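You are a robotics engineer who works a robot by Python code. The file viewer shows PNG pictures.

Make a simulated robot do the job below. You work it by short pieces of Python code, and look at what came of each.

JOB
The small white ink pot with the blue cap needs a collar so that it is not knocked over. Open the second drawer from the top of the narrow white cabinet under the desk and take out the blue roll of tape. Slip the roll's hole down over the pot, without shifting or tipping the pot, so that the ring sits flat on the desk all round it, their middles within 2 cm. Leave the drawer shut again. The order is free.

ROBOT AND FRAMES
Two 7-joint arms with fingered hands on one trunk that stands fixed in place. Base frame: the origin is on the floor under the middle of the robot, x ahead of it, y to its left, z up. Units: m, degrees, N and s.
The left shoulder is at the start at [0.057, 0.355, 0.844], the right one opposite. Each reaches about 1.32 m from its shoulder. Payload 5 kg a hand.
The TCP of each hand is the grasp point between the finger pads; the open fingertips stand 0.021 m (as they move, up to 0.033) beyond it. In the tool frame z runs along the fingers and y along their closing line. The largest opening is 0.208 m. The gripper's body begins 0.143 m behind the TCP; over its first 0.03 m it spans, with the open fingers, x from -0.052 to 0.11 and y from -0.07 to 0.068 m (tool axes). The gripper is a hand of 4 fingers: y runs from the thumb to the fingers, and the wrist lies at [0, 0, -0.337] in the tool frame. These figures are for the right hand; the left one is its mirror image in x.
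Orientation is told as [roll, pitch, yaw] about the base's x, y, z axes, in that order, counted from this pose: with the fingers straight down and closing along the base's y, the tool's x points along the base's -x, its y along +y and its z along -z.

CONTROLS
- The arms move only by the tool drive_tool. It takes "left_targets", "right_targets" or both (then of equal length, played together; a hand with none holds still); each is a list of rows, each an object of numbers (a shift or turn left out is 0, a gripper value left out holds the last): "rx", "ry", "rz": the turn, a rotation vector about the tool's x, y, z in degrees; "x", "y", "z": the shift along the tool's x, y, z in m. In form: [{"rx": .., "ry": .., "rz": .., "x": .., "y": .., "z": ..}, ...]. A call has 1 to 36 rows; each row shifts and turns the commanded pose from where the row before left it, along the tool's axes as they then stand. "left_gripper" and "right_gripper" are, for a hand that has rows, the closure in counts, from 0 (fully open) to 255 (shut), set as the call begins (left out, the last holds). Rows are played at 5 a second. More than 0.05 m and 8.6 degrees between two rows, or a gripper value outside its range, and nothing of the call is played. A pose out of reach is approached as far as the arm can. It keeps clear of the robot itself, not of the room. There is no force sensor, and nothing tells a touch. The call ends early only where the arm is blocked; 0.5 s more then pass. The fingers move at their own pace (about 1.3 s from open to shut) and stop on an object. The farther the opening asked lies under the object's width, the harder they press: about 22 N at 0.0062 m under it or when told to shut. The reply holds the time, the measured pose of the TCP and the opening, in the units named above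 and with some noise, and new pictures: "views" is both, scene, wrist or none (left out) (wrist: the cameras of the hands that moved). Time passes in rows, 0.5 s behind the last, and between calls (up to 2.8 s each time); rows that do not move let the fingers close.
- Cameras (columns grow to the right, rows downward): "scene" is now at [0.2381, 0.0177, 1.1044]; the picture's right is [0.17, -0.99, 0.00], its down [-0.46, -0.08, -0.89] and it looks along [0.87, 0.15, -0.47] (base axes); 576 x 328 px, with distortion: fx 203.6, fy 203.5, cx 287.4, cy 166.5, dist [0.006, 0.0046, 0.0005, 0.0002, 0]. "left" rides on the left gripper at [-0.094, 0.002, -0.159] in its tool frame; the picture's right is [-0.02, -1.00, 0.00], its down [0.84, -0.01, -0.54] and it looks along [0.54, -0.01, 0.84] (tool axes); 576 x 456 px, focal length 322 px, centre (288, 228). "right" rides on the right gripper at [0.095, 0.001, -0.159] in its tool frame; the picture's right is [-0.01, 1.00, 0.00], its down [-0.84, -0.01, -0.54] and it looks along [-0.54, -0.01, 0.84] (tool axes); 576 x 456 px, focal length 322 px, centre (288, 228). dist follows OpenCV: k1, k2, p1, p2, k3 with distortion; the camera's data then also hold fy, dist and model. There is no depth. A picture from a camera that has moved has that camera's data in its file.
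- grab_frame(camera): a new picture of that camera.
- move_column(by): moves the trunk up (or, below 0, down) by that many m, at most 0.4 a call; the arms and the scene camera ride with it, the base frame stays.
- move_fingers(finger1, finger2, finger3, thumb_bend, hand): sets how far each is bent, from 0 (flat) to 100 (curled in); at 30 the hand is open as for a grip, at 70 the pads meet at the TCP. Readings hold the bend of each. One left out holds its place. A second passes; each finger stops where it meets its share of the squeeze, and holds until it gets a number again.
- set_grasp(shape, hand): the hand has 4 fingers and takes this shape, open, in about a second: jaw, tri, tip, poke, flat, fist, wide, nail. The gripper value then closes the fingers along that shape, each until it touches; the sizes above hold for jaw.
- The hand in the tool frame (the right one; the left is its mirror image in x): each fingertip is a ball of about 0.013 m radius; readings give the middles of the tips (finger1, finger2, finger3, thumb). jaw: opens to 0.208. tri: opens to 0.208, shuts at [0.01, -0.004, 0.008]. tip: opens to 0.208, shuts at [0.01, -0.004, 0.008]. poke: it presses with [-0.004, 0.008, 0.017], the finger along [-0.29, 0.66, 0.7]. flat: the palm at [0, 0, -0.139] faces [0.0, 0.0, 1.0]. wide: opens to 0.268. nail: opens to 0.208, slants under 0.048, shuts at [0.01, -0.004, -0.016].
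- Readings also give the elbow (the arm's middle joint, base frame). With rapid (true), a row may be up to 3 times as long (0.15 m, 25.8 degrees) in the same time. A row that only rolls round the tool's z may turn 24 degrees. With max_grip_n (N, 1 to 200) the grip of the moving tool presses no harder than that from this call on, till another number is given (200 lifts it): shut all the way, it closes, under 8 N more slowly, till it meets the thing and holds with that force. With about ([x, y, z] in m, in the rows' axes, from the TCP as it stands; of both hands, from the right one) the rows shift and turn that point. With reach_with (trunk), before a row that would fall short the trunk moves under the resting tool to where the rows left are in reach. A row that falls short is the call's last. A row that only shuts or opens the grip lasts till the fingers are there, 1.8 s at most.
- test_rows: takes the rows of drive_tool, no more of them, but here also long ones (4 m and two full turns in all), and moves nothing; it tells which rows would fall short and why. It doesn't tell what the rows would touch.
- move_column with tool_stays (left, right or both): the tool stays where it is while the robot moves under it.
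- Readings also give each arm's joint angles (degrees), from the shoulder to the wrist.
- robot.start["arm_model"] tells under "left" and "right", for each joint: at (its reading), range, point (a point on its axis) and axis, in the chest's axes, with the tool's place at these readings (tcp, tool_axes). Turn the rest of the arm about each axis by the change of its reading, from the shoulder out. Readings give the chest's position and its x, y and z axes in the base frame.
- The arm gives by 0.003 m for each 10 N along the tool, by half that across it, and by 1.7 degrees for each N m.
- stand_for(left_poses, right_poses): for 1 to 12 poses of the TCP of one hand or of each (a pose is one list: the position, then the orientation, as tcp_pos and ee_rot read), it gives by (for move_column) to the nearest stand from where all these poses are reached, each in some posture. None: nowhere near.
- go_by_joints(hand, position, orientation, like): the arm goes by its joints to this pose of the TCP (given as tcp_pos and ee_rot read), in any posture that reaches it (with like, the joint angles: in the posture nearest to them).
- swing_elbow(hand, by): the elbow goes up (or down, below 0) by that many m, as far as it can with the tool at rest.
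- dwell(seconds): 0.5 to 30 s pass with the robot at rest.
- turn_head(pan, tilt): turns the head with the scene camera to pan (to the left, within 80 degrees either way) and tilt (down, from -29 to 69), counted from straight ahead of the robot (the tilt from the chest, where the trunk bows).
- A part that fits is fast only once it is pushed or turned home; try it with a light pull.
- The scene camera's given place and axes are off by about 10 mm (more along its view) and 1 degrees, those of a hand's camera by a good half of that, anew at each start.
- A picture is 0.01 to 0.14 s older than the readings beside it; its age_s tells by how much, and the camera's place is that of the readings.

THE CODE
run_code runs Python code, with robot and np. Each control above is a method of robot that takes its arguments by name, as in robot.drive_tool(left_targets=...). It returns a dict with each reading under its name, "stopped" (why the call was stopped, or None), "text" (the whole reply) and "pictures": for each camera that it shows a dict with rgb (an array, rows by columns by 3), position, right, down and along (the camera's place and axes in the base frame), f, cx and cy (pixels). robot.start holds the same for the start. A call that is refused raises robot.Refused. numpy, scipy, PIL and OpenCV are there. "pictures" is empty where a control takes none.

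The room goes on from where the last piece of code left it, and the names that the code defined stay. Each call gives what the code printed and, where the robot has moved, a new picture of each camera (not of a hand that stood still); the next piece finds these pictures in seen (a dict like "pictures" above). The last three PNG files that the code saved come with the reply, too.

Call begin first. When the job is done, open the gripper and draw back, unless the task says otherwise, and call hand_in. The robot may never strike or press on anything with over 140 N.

Request:
begin()

```text
The code runs in /workdir/runs/start0.
time: 0.0
left_tcp_pos: [0.7004, 0.324, 1.0463]
left_ee_rot: [0.0, 0.1, 4.3]
left_opening: 0.208
left_shape: jaw
left_bend: [30.0, 30.0, 30.0, 30.0]
left_fingertips: [[-0.0287, 0.1168, 0.008], [0.0287, 0.1168, 0.0085], [0.0295, -0.1168, 0.0085], [-0.0296, -0.117, 0.0077]]
left_joint angles: [144.5, 31.4, -100.8, 71.1, -56.1, 115.2, -42.0]
left_elbow: [0.3777, 0.588, 1.1693]
right_tcp_pos: [0.6494, -0.1878, 0.9854]
right_ee_rot: [0.0, 0.0, 4.2]
right_opening: 0.2077
right_shape: jaw
right_bend: [30.0, 30.0, 30.0, 30.0]
right_fingertips: [[0.0294, 0.1163, 0.0088], [-0.0295, 0.1155, 0.0098], [-0.0292, -0.1157, 0.0089], [0.0289, -0.1165, 0.0075]]
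right_joint angles: [131.4, 27.2, -81.0, 84.0, -60.8, 115.2, 151.6]
right_elbow: [0.448, -0.5567, 1.1033]
trunk travel left (down, up): [-0.225, 0.396]
chest position: [0.0375, 0.0007, 0.8469]
chest axes: [[0.9893, 0.0, -0.1462], [0.0, 1.0, 0.0], [0.1462, 0.0, 0.9893]]
head pan, tilt: [9.7, 27.7]
at 0 s; pictures: scene, right, left
```

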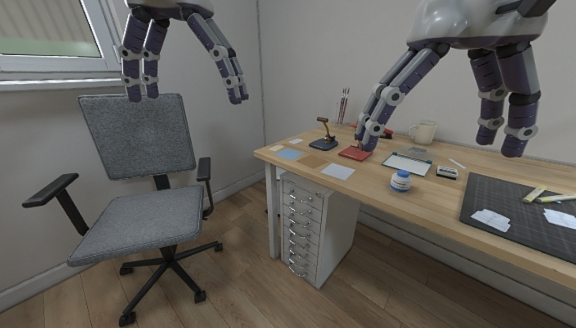

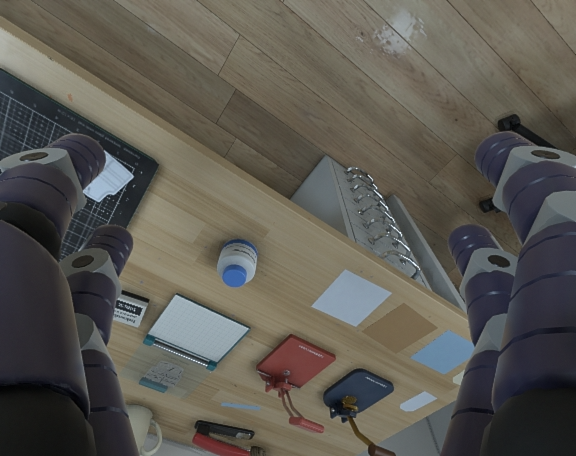

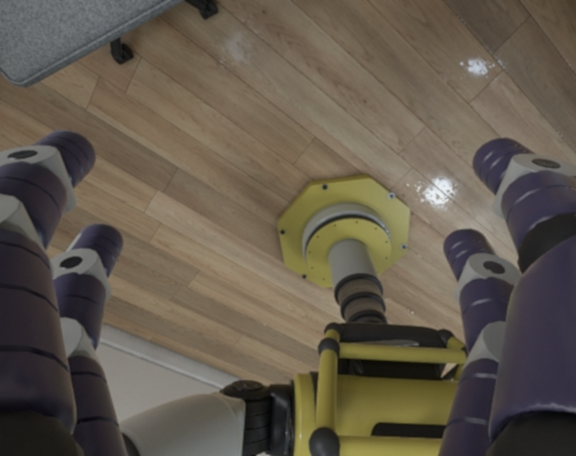

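```python
import json, pprint
from PIL import Image
s=robot.start
for k,v in s.items():
    if k=='pictures':
        for c,p in v.items():
            print(c,{kk:(vv if kk!='rgb' else vv.shape) for kk,vv in p.items()})
    elif k!='text': print(k, v)
def up(rgb,name,box=None,k=3):
    im=Image.fromarray(np.asarray(rgb).astype(np.uint8))
    if box: im=im.crop(box)
    im=im.resize((int(im.width*k),int(im.height*k)),Image.LANCZOS); im.save(name)
up(s['pictures']['scene']['rgb'],'a.png',k=3)
up(s['pictures']['right']['rgb'],'b.png',k=2.5)
```

```text
stopped None
time 0.0
left_tcp_pos [0.7004, 0.324, 1.0463]
left_ee_rot [0.0, 0.1, 4.3]
left_opening 0.208
left_shape jaw
left_bend [30.0, 30.0, 30.0, 30.0]
left_fingertips [[-0.0287, 0.1168, 0.008], [0.0287, 0.1168, 0.0085], [0.0295, -0.1168, 0.0085], [-0.0296, -0.117, 0.0077]]
left_joint angles [144.5, 31.4, -100.8, 71.1, -56.1, 115.2, -42.0]
left_elbow [0.3777, 0.588, 1.1693]
right_tcp_pos [0.6494, -0.1878, 0.9854]
right_ee_rot [0.0, 0.0, 4.2]
right_opening 0.2077
right_shape jaw
right_bend [30.0, 30.0, 30.0, 30.0]
right_fingertips [[0.0294, 0.1163, 0.0088], [-0.0295, 0.1155, 0.0098], [-0.0292, -0.1157, 0.0089], [0.0289, -0.1165, 0.0075]]
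right_joint angles [131.4, 27.2, -81.0, 84.0, -60.8, 115.2, 151.6]
right_elbow [0.448, -0.5567, 1.1033]
trunk travel left (down, up) [-0.225, 0.396]
chest position [0.0375, 0.0007, 0.8469]
chest axes [[0.9893, 0.0, -0.1462], [0.0, 1.0, 0.0], [0.1462, 0.0, 0.9893]]
head pan, tilt [9.7, 27.7]
scene {'position': array([0.2381, 0.0177, 1.1044]), 'right': array([ 0.1691, -0.9856,  0.    ]), 'down': array([-0.4588, -0.0787, -0.8851]), 'along': array([ 0.8723,  0.1497, -0.4655]), 'f': 203.6, 'cx': 287.4, 'cy': 166.5, 'fy': 203.5, 'dist': array([0.006 , 0.0046, 0.0005, 0.0002, 0.    ]), 'model': 'radial', 'age_s': 0.045, 'rgb': (328, 576, 3)}
right {'position': array([ 0.555 , -0.1923,  1.1426]), 'right': array([-0.0592,  0.9982, -0.0018]), 'down': array([0.8413, 0.051 , 0.538 ]), 'along': array([ 0.5372,  0.0303, -0.8429]), 'f': 321.9, 'cx': 288.0, 'cy': 228.0, 'age_s': 0.04, 'rgb': (456, 576, 3)}
left {'position': array([0.7952, 0.3332, 1.2084]), 'right': array([ 8.980e-02, -9.959e-01,  6.000e-04]), 'down': array([-0.8388, -0.0753,  0.5392]), 'along': array([-0.537 , -0.0489, -0.8422]), 'f': 321.9, 'cx': 288.0, 'cy': 228.0, 'age_s': 0.013, 'rgb': (456, 576, 3)}
arm_model {'left': {'at': [144.47, 31.43, -100.75, 71.13, -56.14, 115.16, -42.02], 'range': [[-66.0, 170.0], [-23.0, 147.0], [-147.0, 147.0], [2.0, 144.0], [-164.0, 164.0], [-115.0, 115.0], [-172.0, 172.0]], 'point': [[0.02, 0.2686, 0.0], [0.02, 0.3553, 0.0], [0.0958, 0.435, 0.1062], [0.2894, 0.5899, 0.3653], [0.3896, 0.5243, 0.4638], [0.577, 0.3245, 0.629], [0.585, 0.3245, 0.5746]], 'axis': [[0.0, -1.0, 0.0], [-0.8138, 0.0, 0.5811], [-0.4959, -0.5215, -0.6944], [0.743, 0.1592, -0.6501], [-0.5858, 0.6245, -0.5165], [0.6828, 0.7236, 0.1006], [-0.1461, 0.0004, 0.9893]], 'slides': [False, False, False, False, False, False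, False], 'tcp': [0.6263, 0.3244, 0.2955], 'tool_axes': [[-0.9864, -0.0756, -0.1457], [-0.0747, 0.9971, -0.0114], [0.1461, -0.0004, -0.9893]]}, 'right': {'at': [131.35, 27.19, -80.99, 83.99, -60.8, 115.16, 151.63], 'range': [[-66.0, 170.0], [-23.0, 147.0], [-147.0, 147.0], [2.0, 144.0], [-164.0, 164.0], [-115.0, 115.0], [-172.0, 172.0]], 'point': [[0.02, -0.2686, 0.0], [0.02, -0.3553, 0.0], [0.1221, -0.4252, 0.0898], [0.3691, -0.5555, 0.3149], [0.4386, -0.4515, 0.4065], [0.5358, -0.1873, 0.5584], [0.5438, -0.1873, 0.504]], 'axis': [[0.0, -1.0, 0.0], [0.6606, 0.0, -0.7507], [0.6678, -0.4569, 0.5876], [-0.7062, -0.1394, 0.6941], [0.3038, 0.8259, 0.4749], [-0.9028, 0.4089, -0.1335], [0.1464, 0.0002, -0.9892]], 'slides': [False, False, False, False, False, False, False], 'tcp': [0.5851, -0.1872, 0.2249], 'tool_axes': [[-0.9865, -0.0739, -0.146], [-0.0731, 0.9973, -0.0106], [0.1464, 0.0002, -0.9892]]}}
at 0 s; pictures: a.png, b.png
```

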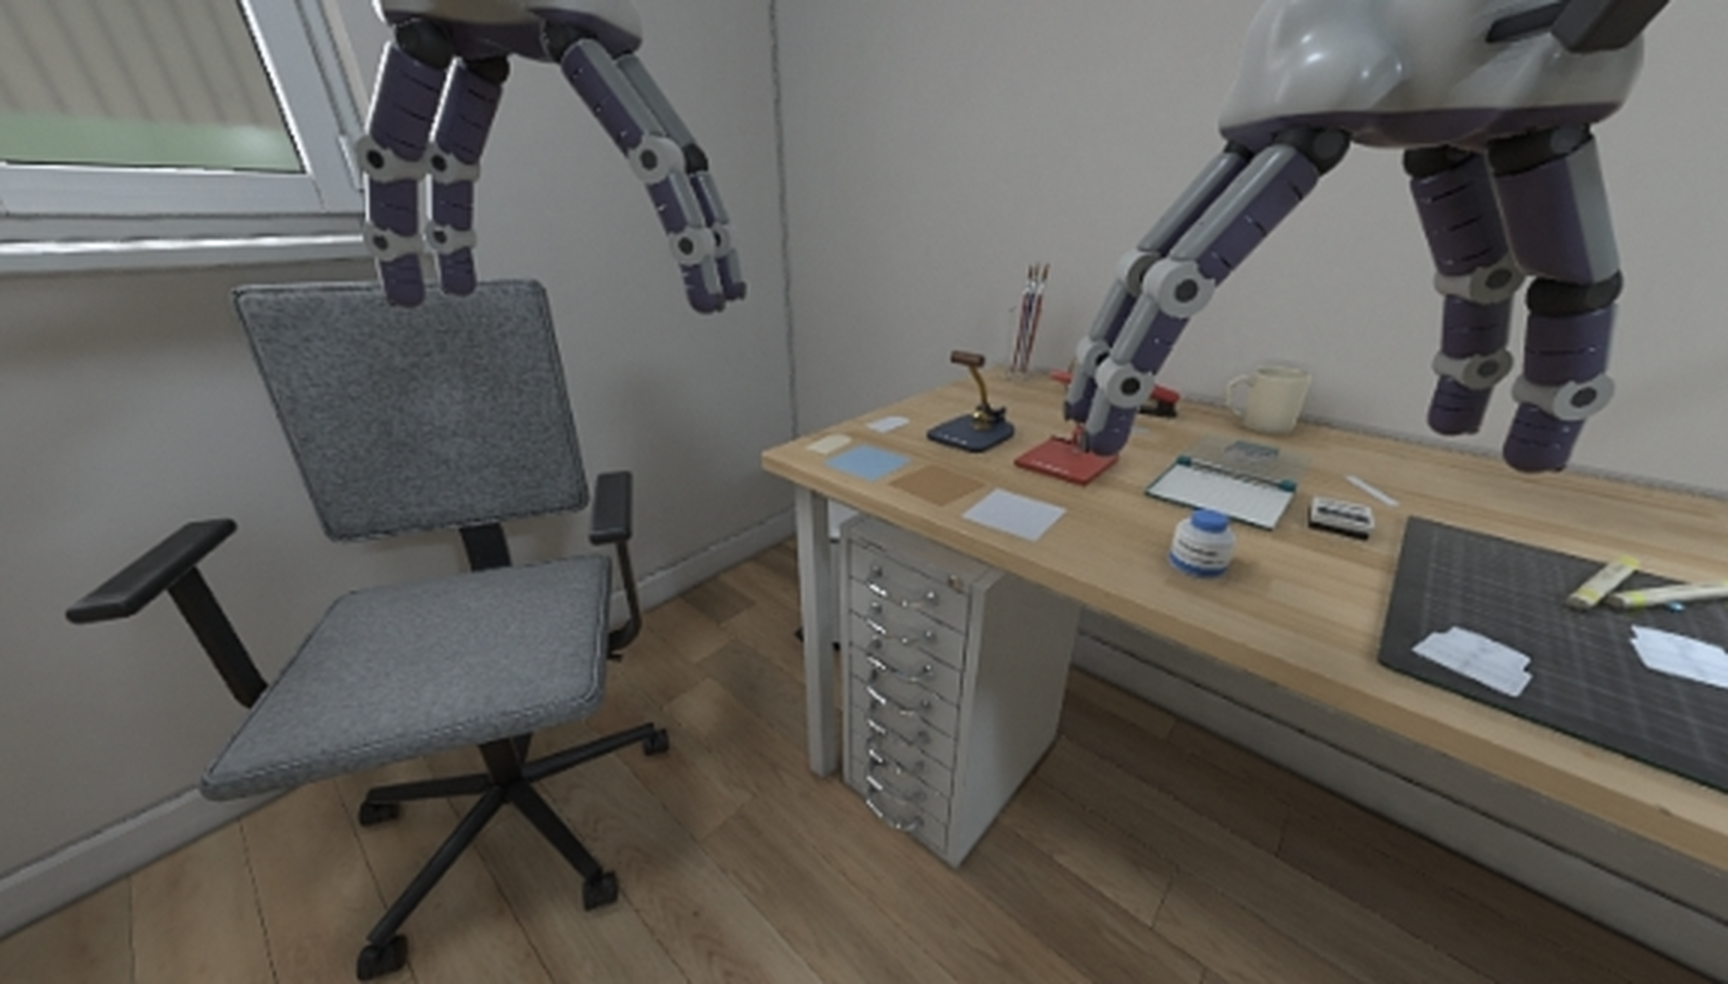

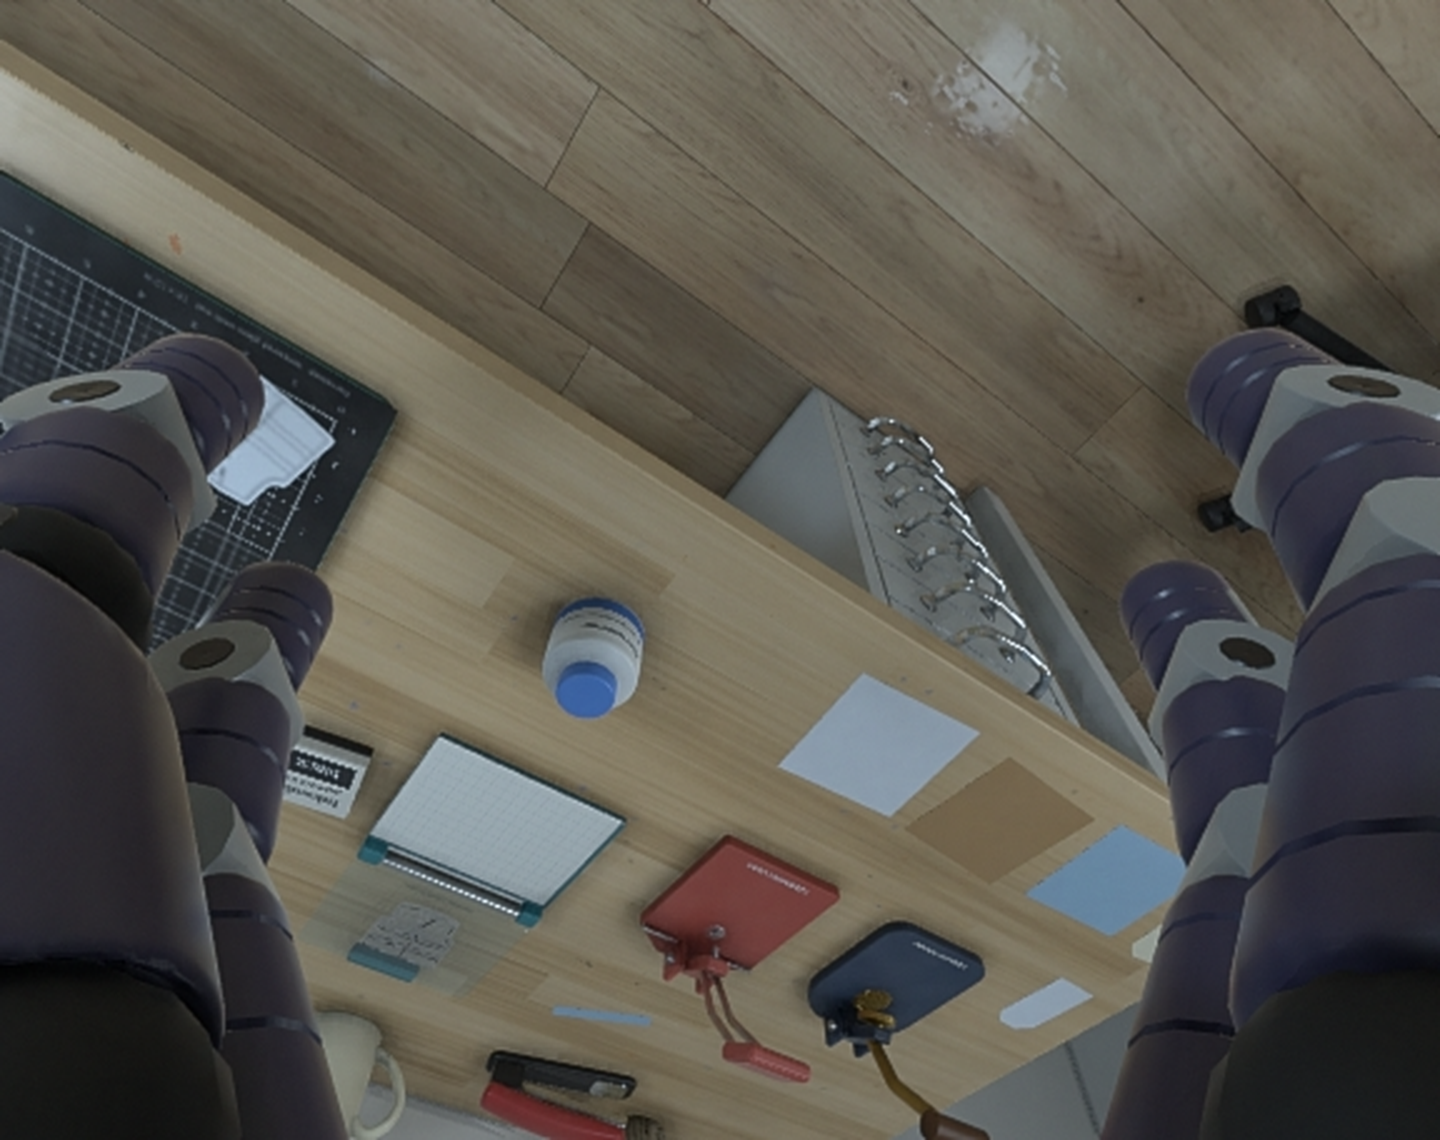

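```python
import cv2
from scipy.spatial.transform import Rotation as Rot
R0=np.diag([-1.,1,-1])
def rpy2R(rpy): return Rot.from_euler('xyz',rpy,degrees=True).as_matrix()@R0
def R2rpy(R): return Rot.from_matrix(R@R0.T).as_euler('xyz',degrees=True)
def ray(p,u,v):
    if 'dist' in p and p['dist'] is not None:
        K=np.array([[p['f'],0,p['cx']],[0,p.get('fy',p['f']),p['cy']],[0,0,1]])
        x,y=cv2.undistortPoints(np.array([[[u,v]]],float),K,np.array(p['dist'],float))[0,0]
    else:
        x=(u-p['cx'])/p['f']; y=(v-p['cy'])/p['f']
    d=np.array(p['along'])+x*np.array(p['right'])+y*np.array(p['down'])
    return np.array(p['position'],float),d/np.linalg.norm(d)
def proj(p,X):
    d=np.array(X,float)-np.array(p['position'])
    z=d@p['along']; x=d@p['right']/z; y=d@p['down']/z
    if 'dist' in p and p['dist'] is not None:
        k1,k2,p1,p2,k3=p['dist']; r2=x*x+y*y; c=1+k1*r2+k2*r2*r2+k3*r2**3
        x,y=x*c+2*p1*x*y+p2*(r2+2*x*x), y*c+p1*(r2+2*y*y)+2*p2*x*y
    return np.array([p['cx']+p['f']*x,p['cy']+p.get('fy',p['f'])*y])
def tri(*obs):
    A=np.zeros((3,3));b=np.zeros(3);rs=[]
    for p,u,v in obs:
        o,d=ray(p,u,v);M=np.eye(3)-np.outer(d,d);A+=M;b+=M@o;rs.append((o,M))
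    X=np.linalg.solve(A,b)
    return X,[round(float(np.linalg.norm(M@(X-o))),4) for o,M in rs]
def onz(p,u,v,z):
    o,d=ray(p,u,v); return o+d*(z-o[2])/d[2]
np.set_printoptions(precision=4,suppress=True)
S0=s['pictures']['scene'];R0p=s['pictures']['right']
def T(a,b): return tri((S0,a[0]/3,a[1]/3),(R0p,b[0]/2.5,b[1]/2.5))
print('cap',T((1210,518),(585,692)))
print('mat corner',T((1380,660),(397,411)))
print('paper1',T((1035,540),(864,674)))
print('paper2',T((963,516),(979,733)))
print('paper3',T((997,488),(889,816)))
print('paper4',T((1066,510),(779,765)))
print('cab bottom corner',T((957,868),(814,388)))
print('clip',T((1273,529),(443,734)))
```

```text
cap (array([ 0.8784, -0.2565,  0.7756]), [0.0024, 0.0024])
mat corner (array([ 0.7278, -0.362 ,  0.7244]), [0.0024, 0.0024])
paper1 (array([ 0.8988, -0.0783,  0.7189]), [0.0046, 0.0046])
paper2 (array([0.9445, 0.0097, 0.7204]), [0.0062, 0.0062])
paper3 (array([ 1.0392, -0.0367,  0.7172]), [0.0051, 0.0051])
paper4 (array([ 0.9935, -0.1264,  0.7138]), [0.0047, 0.0047])
cab bottom corner (array([ 0.9713, -0.0325, -0.0581]), [0.0105, 0.0105])
clip (array([ 0.9741, -0.3706,  0.7184]), [0.004, 0.004])
at 0 s; pictures: none, as the robot has not moved
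```

```python
for nm,(u,v) in dict(corner=(763,455),e1=(1100,583),e2=(1720,835)).items(): print(nm,onz(S0,u/3,v/3,0.72))
for nm,(u,v) in dict(e0=(0,62),e1=(600,445),e2=(1160,808)).items(): print(nm,onz(R0p,u/2.5,v/2.5,0.72))
for nm,(u,v) in dict(c1=(957,868),c0=(843,785),c2=(1058,738),leg=(822,777)).items(): print(nm,onz(S0,u/3,v/3,0.0))
for nm,(u,v) in dict(c1=(814,388),c2=(727,495),leg=(982,487)).items(): print(nm,onz(R0p,u/2.5,v/2.5,0.0))
for nm,(u,v) in dict(w1=(366,975),w2=(600,905),w3=(655,752),w4=(378,822)).items(): print(nm,onz(S0,u/3,v/3,0.0))
for nm,(u,v) in dict(s1=(205,790),s2=(600,700),s3=(610,560),s4=(345,595)).items(): print(nm,onz(S0,u/3,v/3,0.47))
up(S0['rgb'],'a.png',(250,150,380,300),8)
```

```text
corner [1.0801 0.3202 0.72  ]
e1 [ 0.812  -0.1424  0.72  ]
e2 [ 0.5912 -0.4879  0.72  ]
e0 [ 0.5761 -0.5126  0.72  ]
e1 [ 0.7445 -0.25    0.72  ]
e2 [1.0201 0.1725 0.72  ]
c1 [ 0.9273 -0.0376  0.    ]
c0 [1.0589 0.1987 0.    ]
c2 [ 1.257  -0.2496  0.    ]
leg [1.07   0.2455 0.    ]
c1 [ 0.9577 -0.032   0.    ]
c2 [ 1.1413 -0.1485  0.    ]
leg [1.103  0.2526 0.    ]
w1 [0.6097 0.8657 0.    ]
w2 [0.7614 0.5632 0.    ]
w3 [1.0702 0.6172 0.    ]
w4 [0.8323 1.068  0.    ]
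s1 [0.5835 0.8521 0.47  ]
s2 [0.7837 0.4763 0.47  ]
s3 [1.1067 0.6468 0.47  ]
s4 [0.9316 1.0352 0.47  ]
at 0 s; pictures: a.png
```

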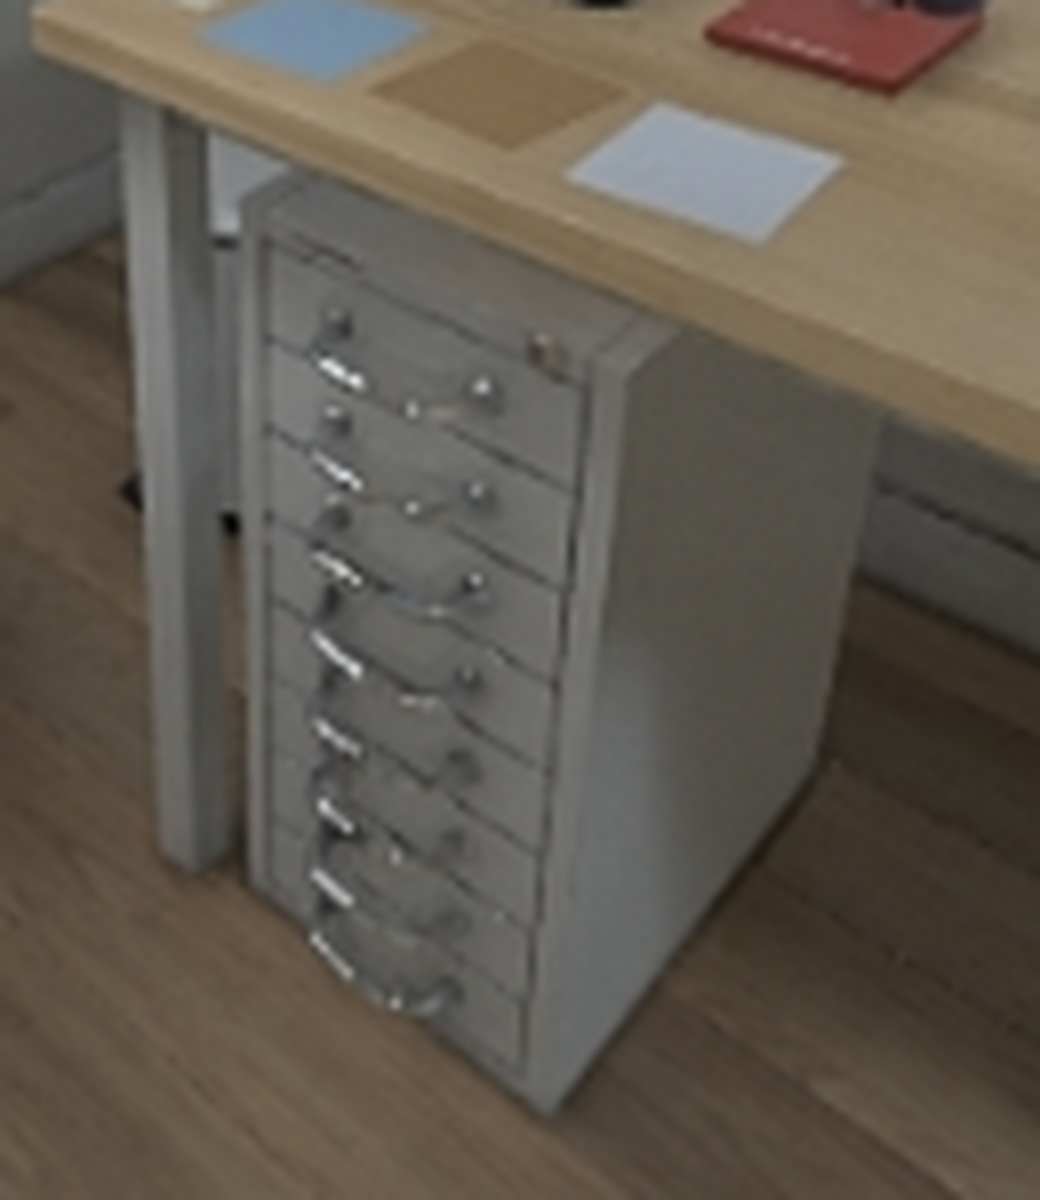

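```python
last=dict(s)
def upd(r):
    global last
    for k,v in r.items():
        if k not in('pictures','text'): last[k]=v
    return r
def pose(h): return np.array(last[h+'_tcp_pos'],float), rpy2R(last[h+'_ee_rot'])
def mkrows(p0,Ra,wps,step=0.03,ang=6.0):
    rows=[];p=np.array(p0,float);R=Ra.copy()
    for p1,R1 in wps:
        p1=np.array(p1,float); R1=R if R1 is None else R1
        rv=Rot.from_matrix(R.T@R1).as_rotvec()
        n=max(1,int(np.ceil(np.linalg.norm(p1-p)/step-1e-9)),int(np.ceil(np.degrees(np.linalg.norm(rv))/ang-1e-9)))
        dp=(p1-p)/n; dR=Rot.from_rotvec(rv/n).as_matrix(); dv=np.degrees(rv/n)
        for i in range(n):
            t=R.T@dp
            rows.append(dict(x=float(t[0]),y=float(t[1]),z=float(t[2]),rx=float(dv[0]),ry=float(dv[1]),rz=float(dv[2])))
            R=R@dR;p=p+dp
    return rows
def show(h):
    print(h,'t',last['time'],'pos',last[h+'_tcp_pos'],'rot',last[h+'_ee_rot'],'open',last[h+'_opening'],'J',last[h+'_joint angles'],'elb',last[h+'_elbow'],'stopped',last.get('stopped'))
def test(h,wps,**kw):
    p,R=pose(h); rows=mkrows(p,R,wps,step=0.15,ang=20)
    r=robot.test_rows(**{h+'_targets':rows}); print(r['text']); return r
def go(h,wps,step=0.03,ang=6.0,grip=None,views=None,**kw):
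    p,R=pose(h); rows=mkrows(p,R,wps,step,ang)
    for i in range(0,len(rows),36):
        a={h+'_targets':rows[i:i+36]}; a.update(kw)
        if grip is not None: a[h+'_gripper']=grip
        if views and i+36>=len(rows): a['views']=views
        r=upd(robot.drive_tool(**a))
        if r['stopped']: print('STOPPED',r['stopped']); print(r['text']); break
    show(h); return r
def axes(z,y):
    z=np.array(z,float);z/=np.linalg.norm(z);y=np.array(y,float);y=y-z*(y@z);y/=np.linalg.norm(y)
    return np.column_stack([np.cross(y,z),y,z])
th=np.radians(-33); N=np.array([np.cos(th),np.sin(th),0]); TT=np.array([-np.sin(th),np.cos(th),0]); Z=np.array([0,0,1.])
def W(n,t,z): return N*n+TT*t+Z*z
def ntz(X): return np.array([X@N,X@TT,X[2]])
r=upd(robot.turn_head(pan=35,tilt=35)); S1=r['pictures']['scene']; up(S1['rgb'],'a.png',k=2.5)
print(r['text'])
r=upd(robot.turn_head(pan=5,tilt=38)); S2=r['pictures']['scene']; up(S2['rgb'],'b.png',k=2.5)
for y in (Z,-Z,TT,-TT):
    R=axes(N,y); print('y',y,R2rpy(R))
    for n in (0.77,0.6,0.45):
        print(n,robot.stand_for(left_poses=[list(W(n,0.62,0.5))+list(R2rpy(R))])['text'])
```

```text
time: 1.3
left_tcp_pos: [0.7005, 0.324, 1.0462]
left_ee_rot: [0.0, 0.1, 4.3]
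left_opening: 0.208
left_shape: jaw
left_bend: [30.0, 30.0, 30.0, 30.0]
left_fingertips: [[-0.0287, 0.1168, 0.008], [0.0287, 0.1168, 0.0085], [0.0295, -0.1168, 0.0085], [-0.0296, -0.117, 0.0077]]
left_joint angles: [144.5, 31.4, -100.8, 71.1, -56.1, 115.2, -42.0]
left_elbow: [0.3777, 0.588, 1.1693]
right_tcp_pos: [0.6494, -0.1879, 0.9853]
right_ee_rot: [0.0, 0.0, 4.2]
right_opening: 0.2077
right_shape: jaw
right_bend: [30.0, 30.0, 30.0, 30.0]
right_fingertips: [[0.0294, 0.1163, 0.0088], [-0.0295, 0.1155, 0.0098], [-0.0292, -0.1157, 0.0089], [0.0289, -0.1165, 0.0075]]
right_joint angles: [131.4, 27.2, -81.0, 84.0, -60.8, 115.2, 151.6]
right_elbow: [0.4497, -0.5578, 1.105]
trunk travel left (down, up): [-0.225, 0.396]
chest position: [0.0375, 0.0007, 0.8469]
chest axes: [[0.9892, 0.0, -0.1463], [0.0, 1.0, 0.0], [0.1463, 0.0, 0.9892]]
head pan, tilt: [35.1, 35.0]
y [0. 0. 1.] [  90.    0. -123.]
0.77 by: 0.0
0.6 by: 0.0
0.45 by: 0.0
y [-0. -0. -1.] [-90.   0.  57.]
0.77 by: 0.0
0.6 by: 0.0
0.45 by: 0.0
solution.py:74: UserWarning: Gimbal lock detected. Setting third angle to zero since it is not possible to uniquely determine all angles.
y [0.5446 0.8387 0.    ] [-33. -90.   0.]
0.77 by: 0.0
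0.6 by: 0.0
0.45 by: 0.0
y [-0.5446 -0.8387 -0.    ] [-147.   90.    0.]
0.77 by: 0.0
0.6 by: 0.0
0.45 by: 0.0
at 3 s; pictures: scene, a.png, b.png
```

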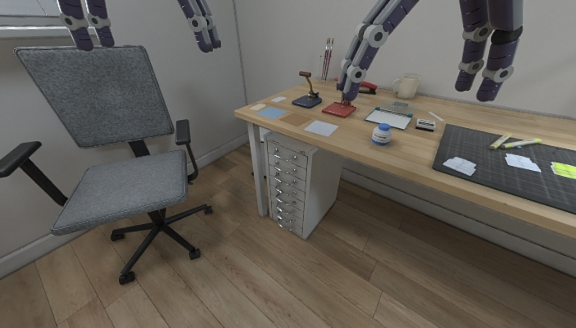

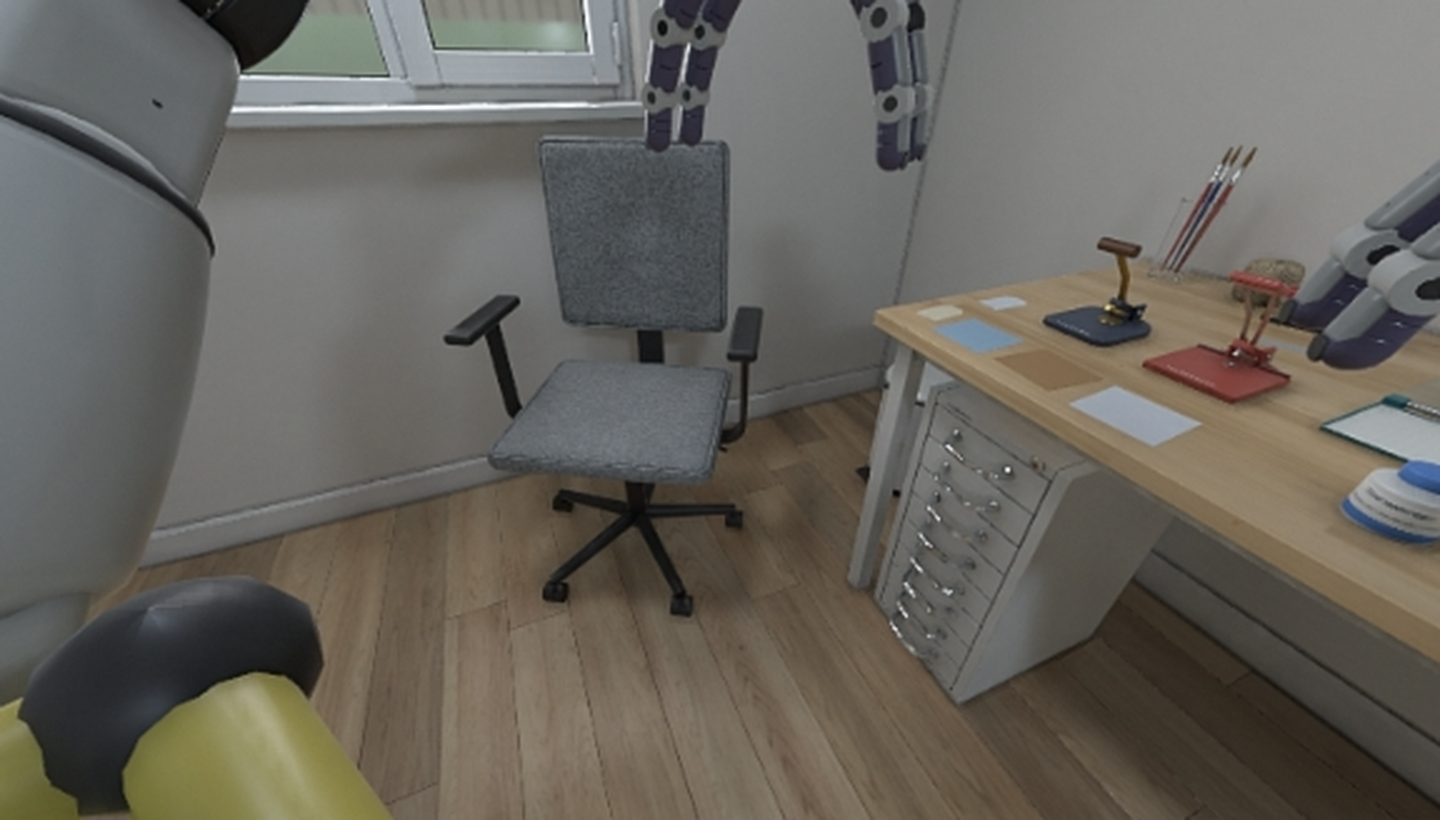

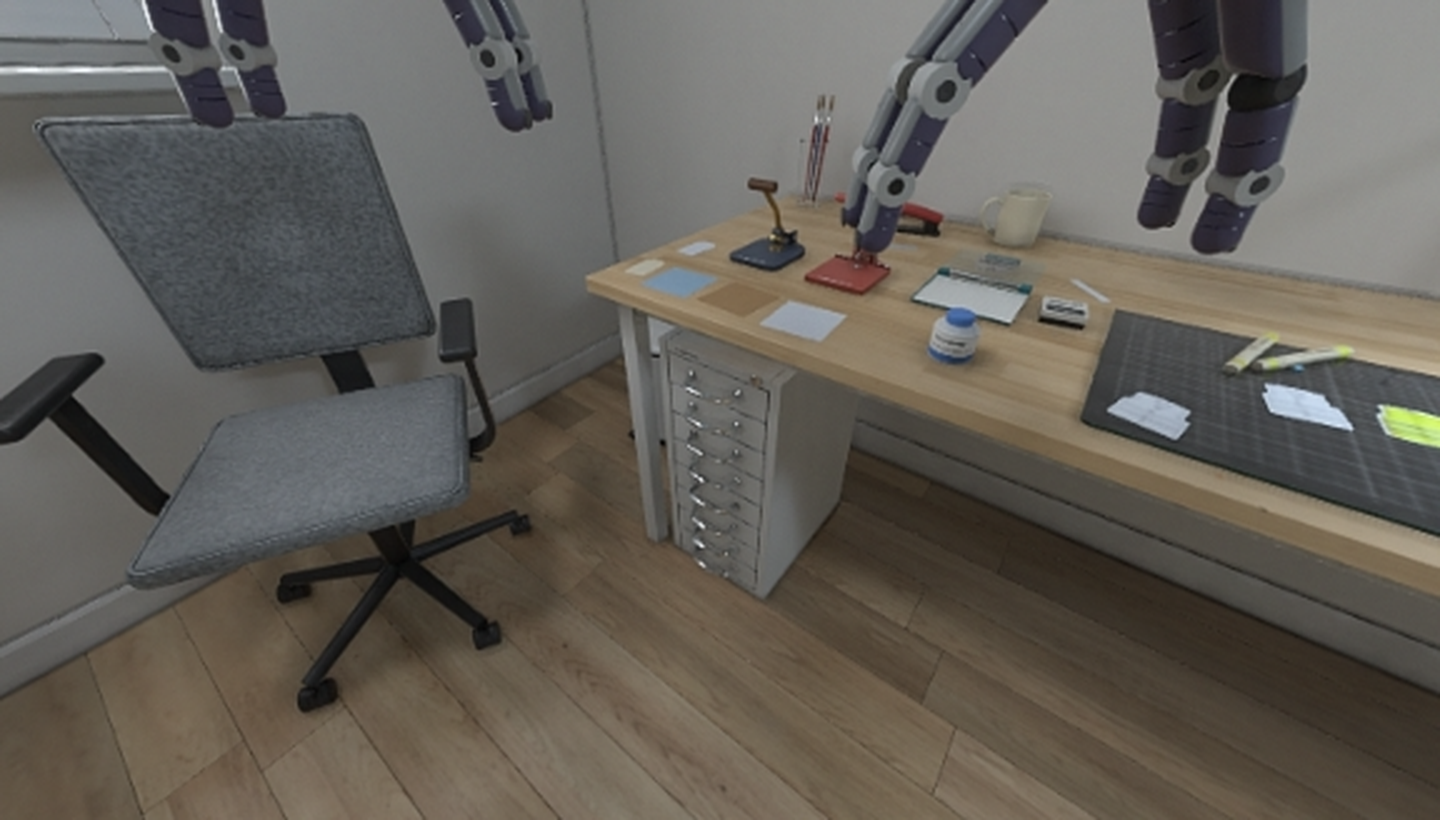

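```python
import warnings; warnings.filterwarnings('ignore')
Rv=axes(N,TT)
Rd=axes(N*0.7-Z*0.7,TT)
wps=[(W(0.52,0.60,0.85),Rd),(W(0.58,0.60,0.62),Rv)]
test('left',wps)
Rup=axes(N,Z); Rdn=axes(N,-Z)
for R in (Rup,Rdn):
    test('left',wps+[(W(0.6,0.62,0.5),R),(W(0.78,0.62,0.5),R),(W(0.48,0.62,0.5),R)])
```

```text
every row is in reach
left fingertips at the last pose, as now bent (base frame): [[0.884, 0.281, 0.651], [0.884, 0.281, 0.593], [0.757, 0.085, 0.593], [0.756, 0.085, 0.651]]
every row is in reach
left fingertips at the last pose, as now bent (base frame): [[0.731, 0.23, 0.619], [0.763, 0.279, 0.619], [0.763, 0.279, 0.385], [0.732, 0.23, 0.385]]
every row is in reach
left fingertips at the last pose, as now bent (base frame): [[0.763, 0.279, 0.385], [0.732, 0.23, 0.385], [0.731, 0.23, 0.619], [0.763, 0.279, 0.619]]
at 3 s; pictures: scene
```

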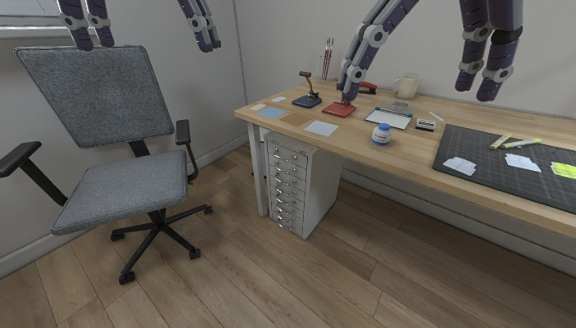

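```python
r=go('left',wps[:1],step=0.035)
```

```text
left t 5.2 pos [0.7642, 0.2216, 0.8514] rot [0.3, -45.4, -33.1] open 0.2081 J [131.5, 55.3, -98.8, 119.1, -90.1, 58.9, -53.4] elb [0.3278, 0.7535, 1.0142] stopped None
at 5 s; pictures: scene, left
```

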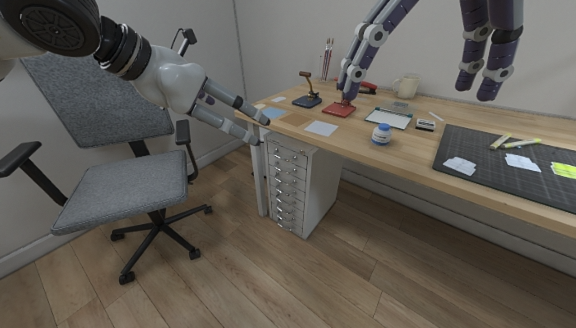

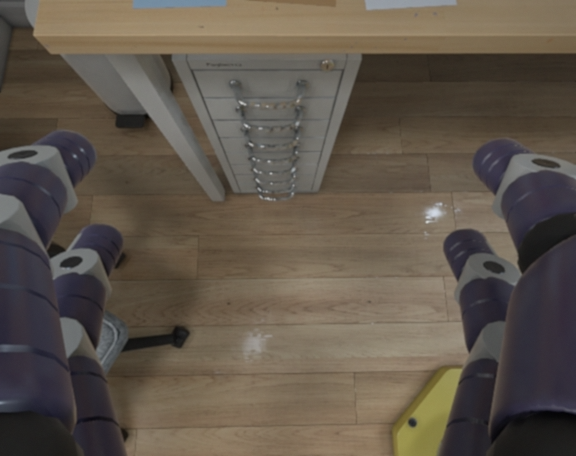

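```python
L1=seen['left']
print(onz(S1,460/2.5,340/2.5,0.68),onz(S1,745/2.5,358/2.5,0.68))
r=go('left',[(W(0.57,0.61,0.68),axes(N*0.97-Z*0.2,TT))],step=0.03,views='wrist')
L2=r['pictures']['left']
r=go('left',[(W(0.60,0.61,0.58),Rv)],step=0.03,views='wrist')
L3=r['pictures']['left']
up(L2['rgb'],'a.png',(140,0,440,300),4);up(L3['rgb'],'b.png',(140,0,440,300),4)
```

```text
[0.6274 0.9107 0.68  ] [0.8638 0.4569 0.68  ]
left t 8.1 pos [0.8056, 0.2018, 0.679] rot [0.3, -78.0, -33.4] open 0.2081 J [64.0, 61.3, -63.7, 129.9, -164.0, 35.9, -29.6] elb [0.2965, 0.7873, 0.7048] stopped None
left t 10.3 pos [0.8362, 0.1827, 0.5823] rot [-89.4, -89.9, 56.5] open 0.2081 J [24.5, 38.0, -29.7, 119.1, -164.7, 21.1, -63.5] elb [0.2018, 0.6571, 0.4535] stopped None
at 10 s; pictures: scene, left, a.png, b.png
```

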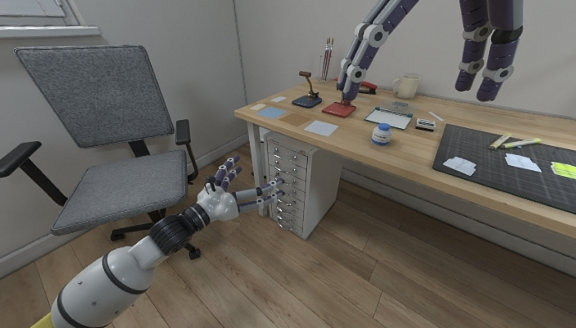

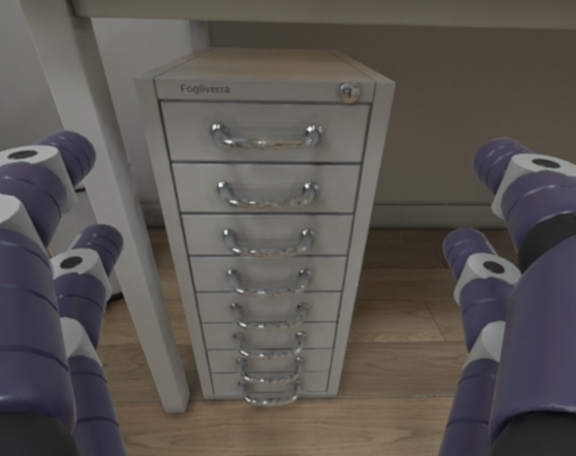

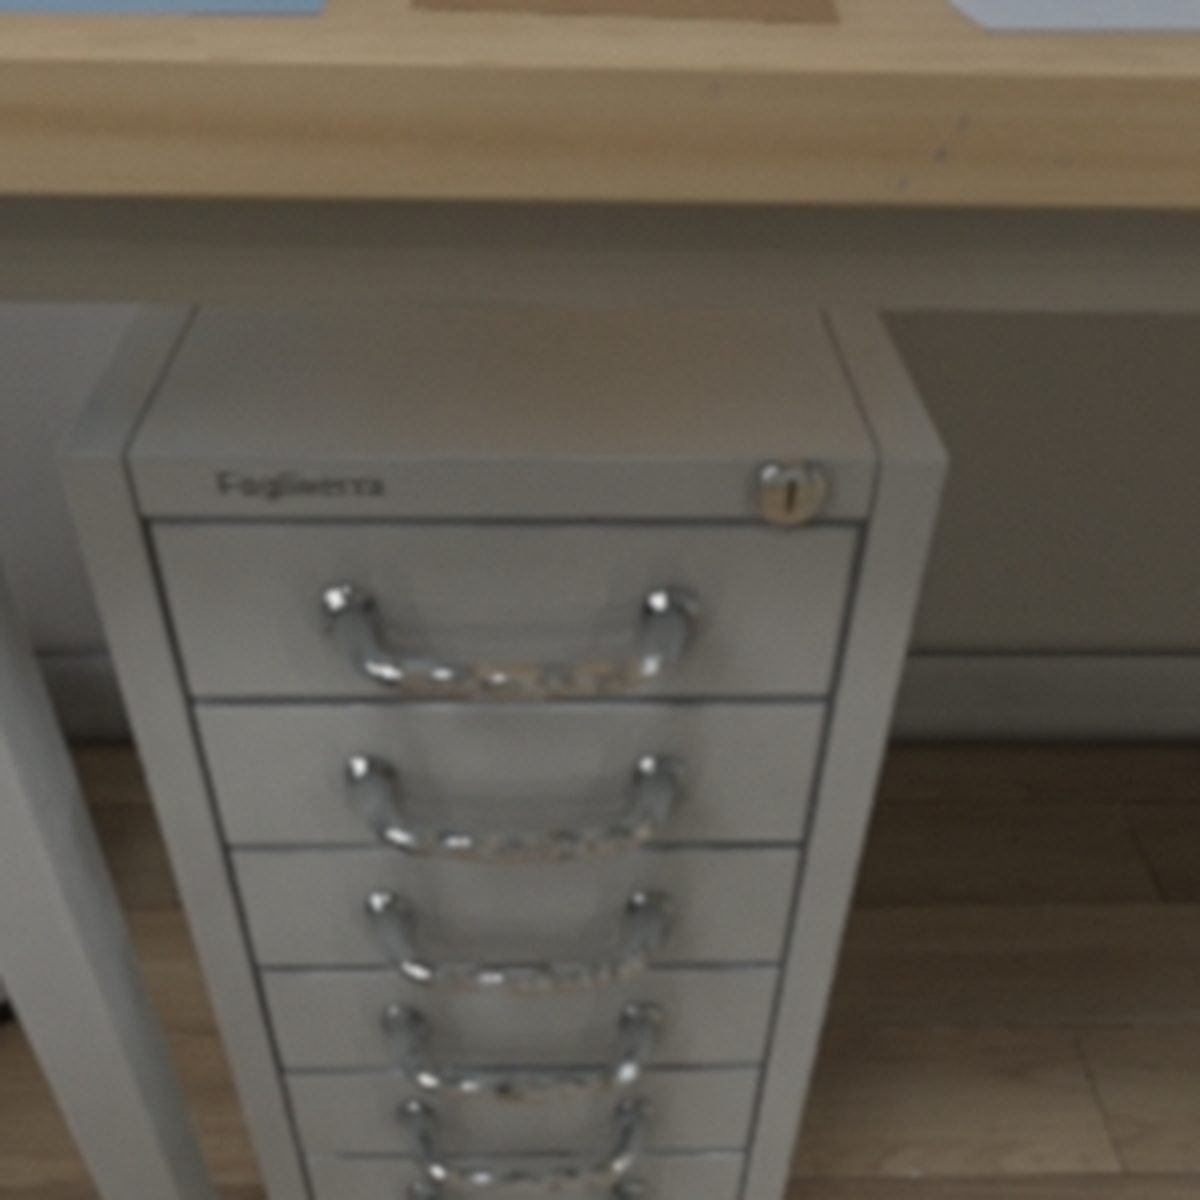

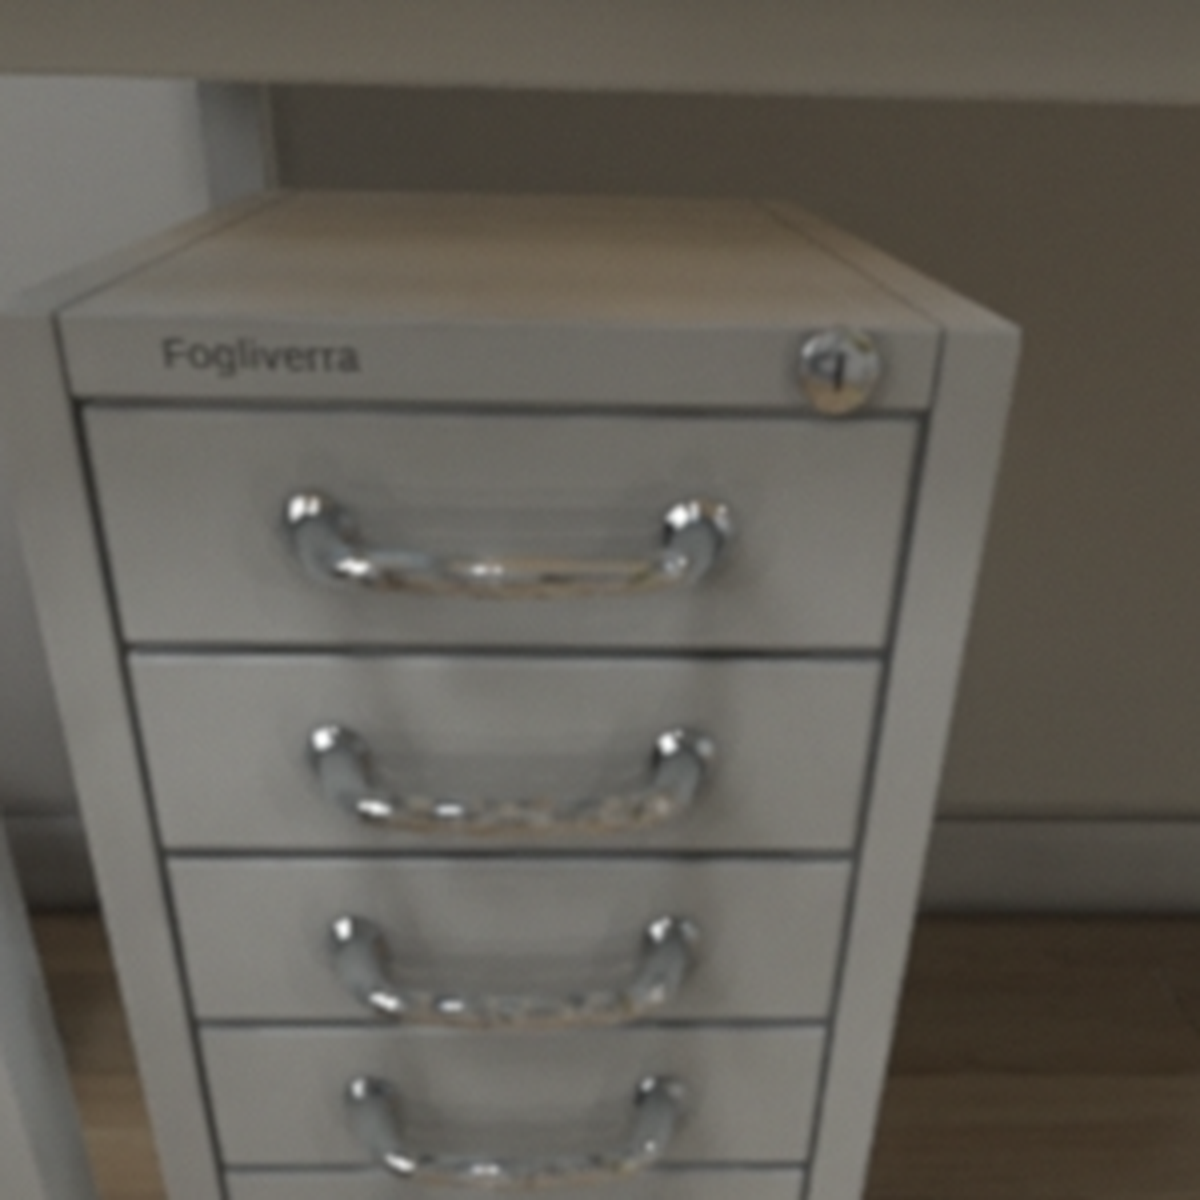

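```python
def c4(u,v): return (140+(u+0.5)/4-0.5,(v+0.5)/4-0.5)
def T2(a,b):
    X,e=tri((L2,*c4(*a)),(L3,*c4(*b))); return ntz(X),e
for nm,a,b in [('d1 TL',(146,519),(78,400)),('d1 TR',(866,522),(927,414)),('d2 TL',(193,700),(126,650)),('d2 TR',(832,697),(888,654)),('d2 BL',(229,848),(165,853)),('d2 BR',(804,843),(857,853)),('d3 BL',(259,968),(196,1023)),('d3 BR',(781,963),(831,1020)),
  ('top R',(946,458),(1019,329)),('h2 L foot',(368,776),(335,750)),('h2 R foot',(659,775),(686,752)),('h2 mid',(515,848),(515,817)),('h1 mid',(512,681),(512,581)),('h3 mid',(517,980),(517,1012))]:
    print(nm,*T2(a,b))
```

```text
d1 TL [0.8232 0.7536 0.6024] [0.0009, 0.0009]
d1 TR [0.8258 0.5161 0.6024] [0.0014, 0.0014]
d2 TL [0.8287 0.7552 0.527 ] [0.0007, 0.0007]
d2 TR [0.8305 0.5162 0.5295] [0.0016, 0.0016]
d2 BL [0.8298 0.7556 0.4527] [0.001, 0.001]
d2 BR [0.8296 0.5174 0.4576] [0.002, 0.002]
d3 BL [0.8347 0.7576 0.375 ] [0.0008, 0.0008]
d3 BR [0.8298 0.5184 0.3854] [0.0024, 0.0024]
top R [0.8255 0.4944 0.6248] [0.0012, 0.0012]
h2 L foot [0.8236 0.6922 0.496 ] [0.0014, 0.0014]
h2 R foot [0.823  0.5792 0.4979] [0.0021, 0.0021]
h2 mid [0.7852 0.6328 0.4933] [0.0023, 0.0023]
h1 mid [0.787  0.6321 0.565 ] [0.0019, 0.0019]
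h3 mid [0.7905 0.6342 0.4161] [0.0028, 0.0028]
at 10 s; pictures: none, as the robot has not moved
```

```python
wp=[(W(0.62,0.636,0.492),Rup),(W(0.68,0.636,0.492),Rup)]
test('left',wp+[(W(0.79,0.636,0.492),Rup),(W(0.47,0.636,0.492),Rup)])
r=go('left',wp,step=0.02,grip=208,views='both')
L4=r['pictures']['left']; print(last['left_fingertips'],last['left_bend'])
up(L4['rgb'],'a.png',k=2.5); up(r['pictures']['scene']['rgb'],'b.png',(170,110,370,260),6)
```

```text
every row is in reach
left fingertips at the last pose, as now bent (base frame): [[0.733, 0.249, 0.608], [0.764, 0.298, 0.608], [0.764, 0.297, 0.374], [0.733, 0.249, 0.374]]
left t 14.6 pos [0.9177, 0.163, 0.4924] rot [90.0, -0.2, -123.0] open 0.038 J [30.1, 32.5, -36.1, 101.8, -164.8, 10.2, -156.3] elb [0.2468, 0.6115, 0.4464] stopped None
[[-0.0295, 0.0303, 0.0082], [0.0296, 0.0314, 0.008], [0.0284, -0.0318, 0.0082], [-0.0292, -0.0318, 0.0093]] [63.0, 63.0, 63.0, 63.0]
at 15 s; pictures: scene, left, a.png, b.png
```

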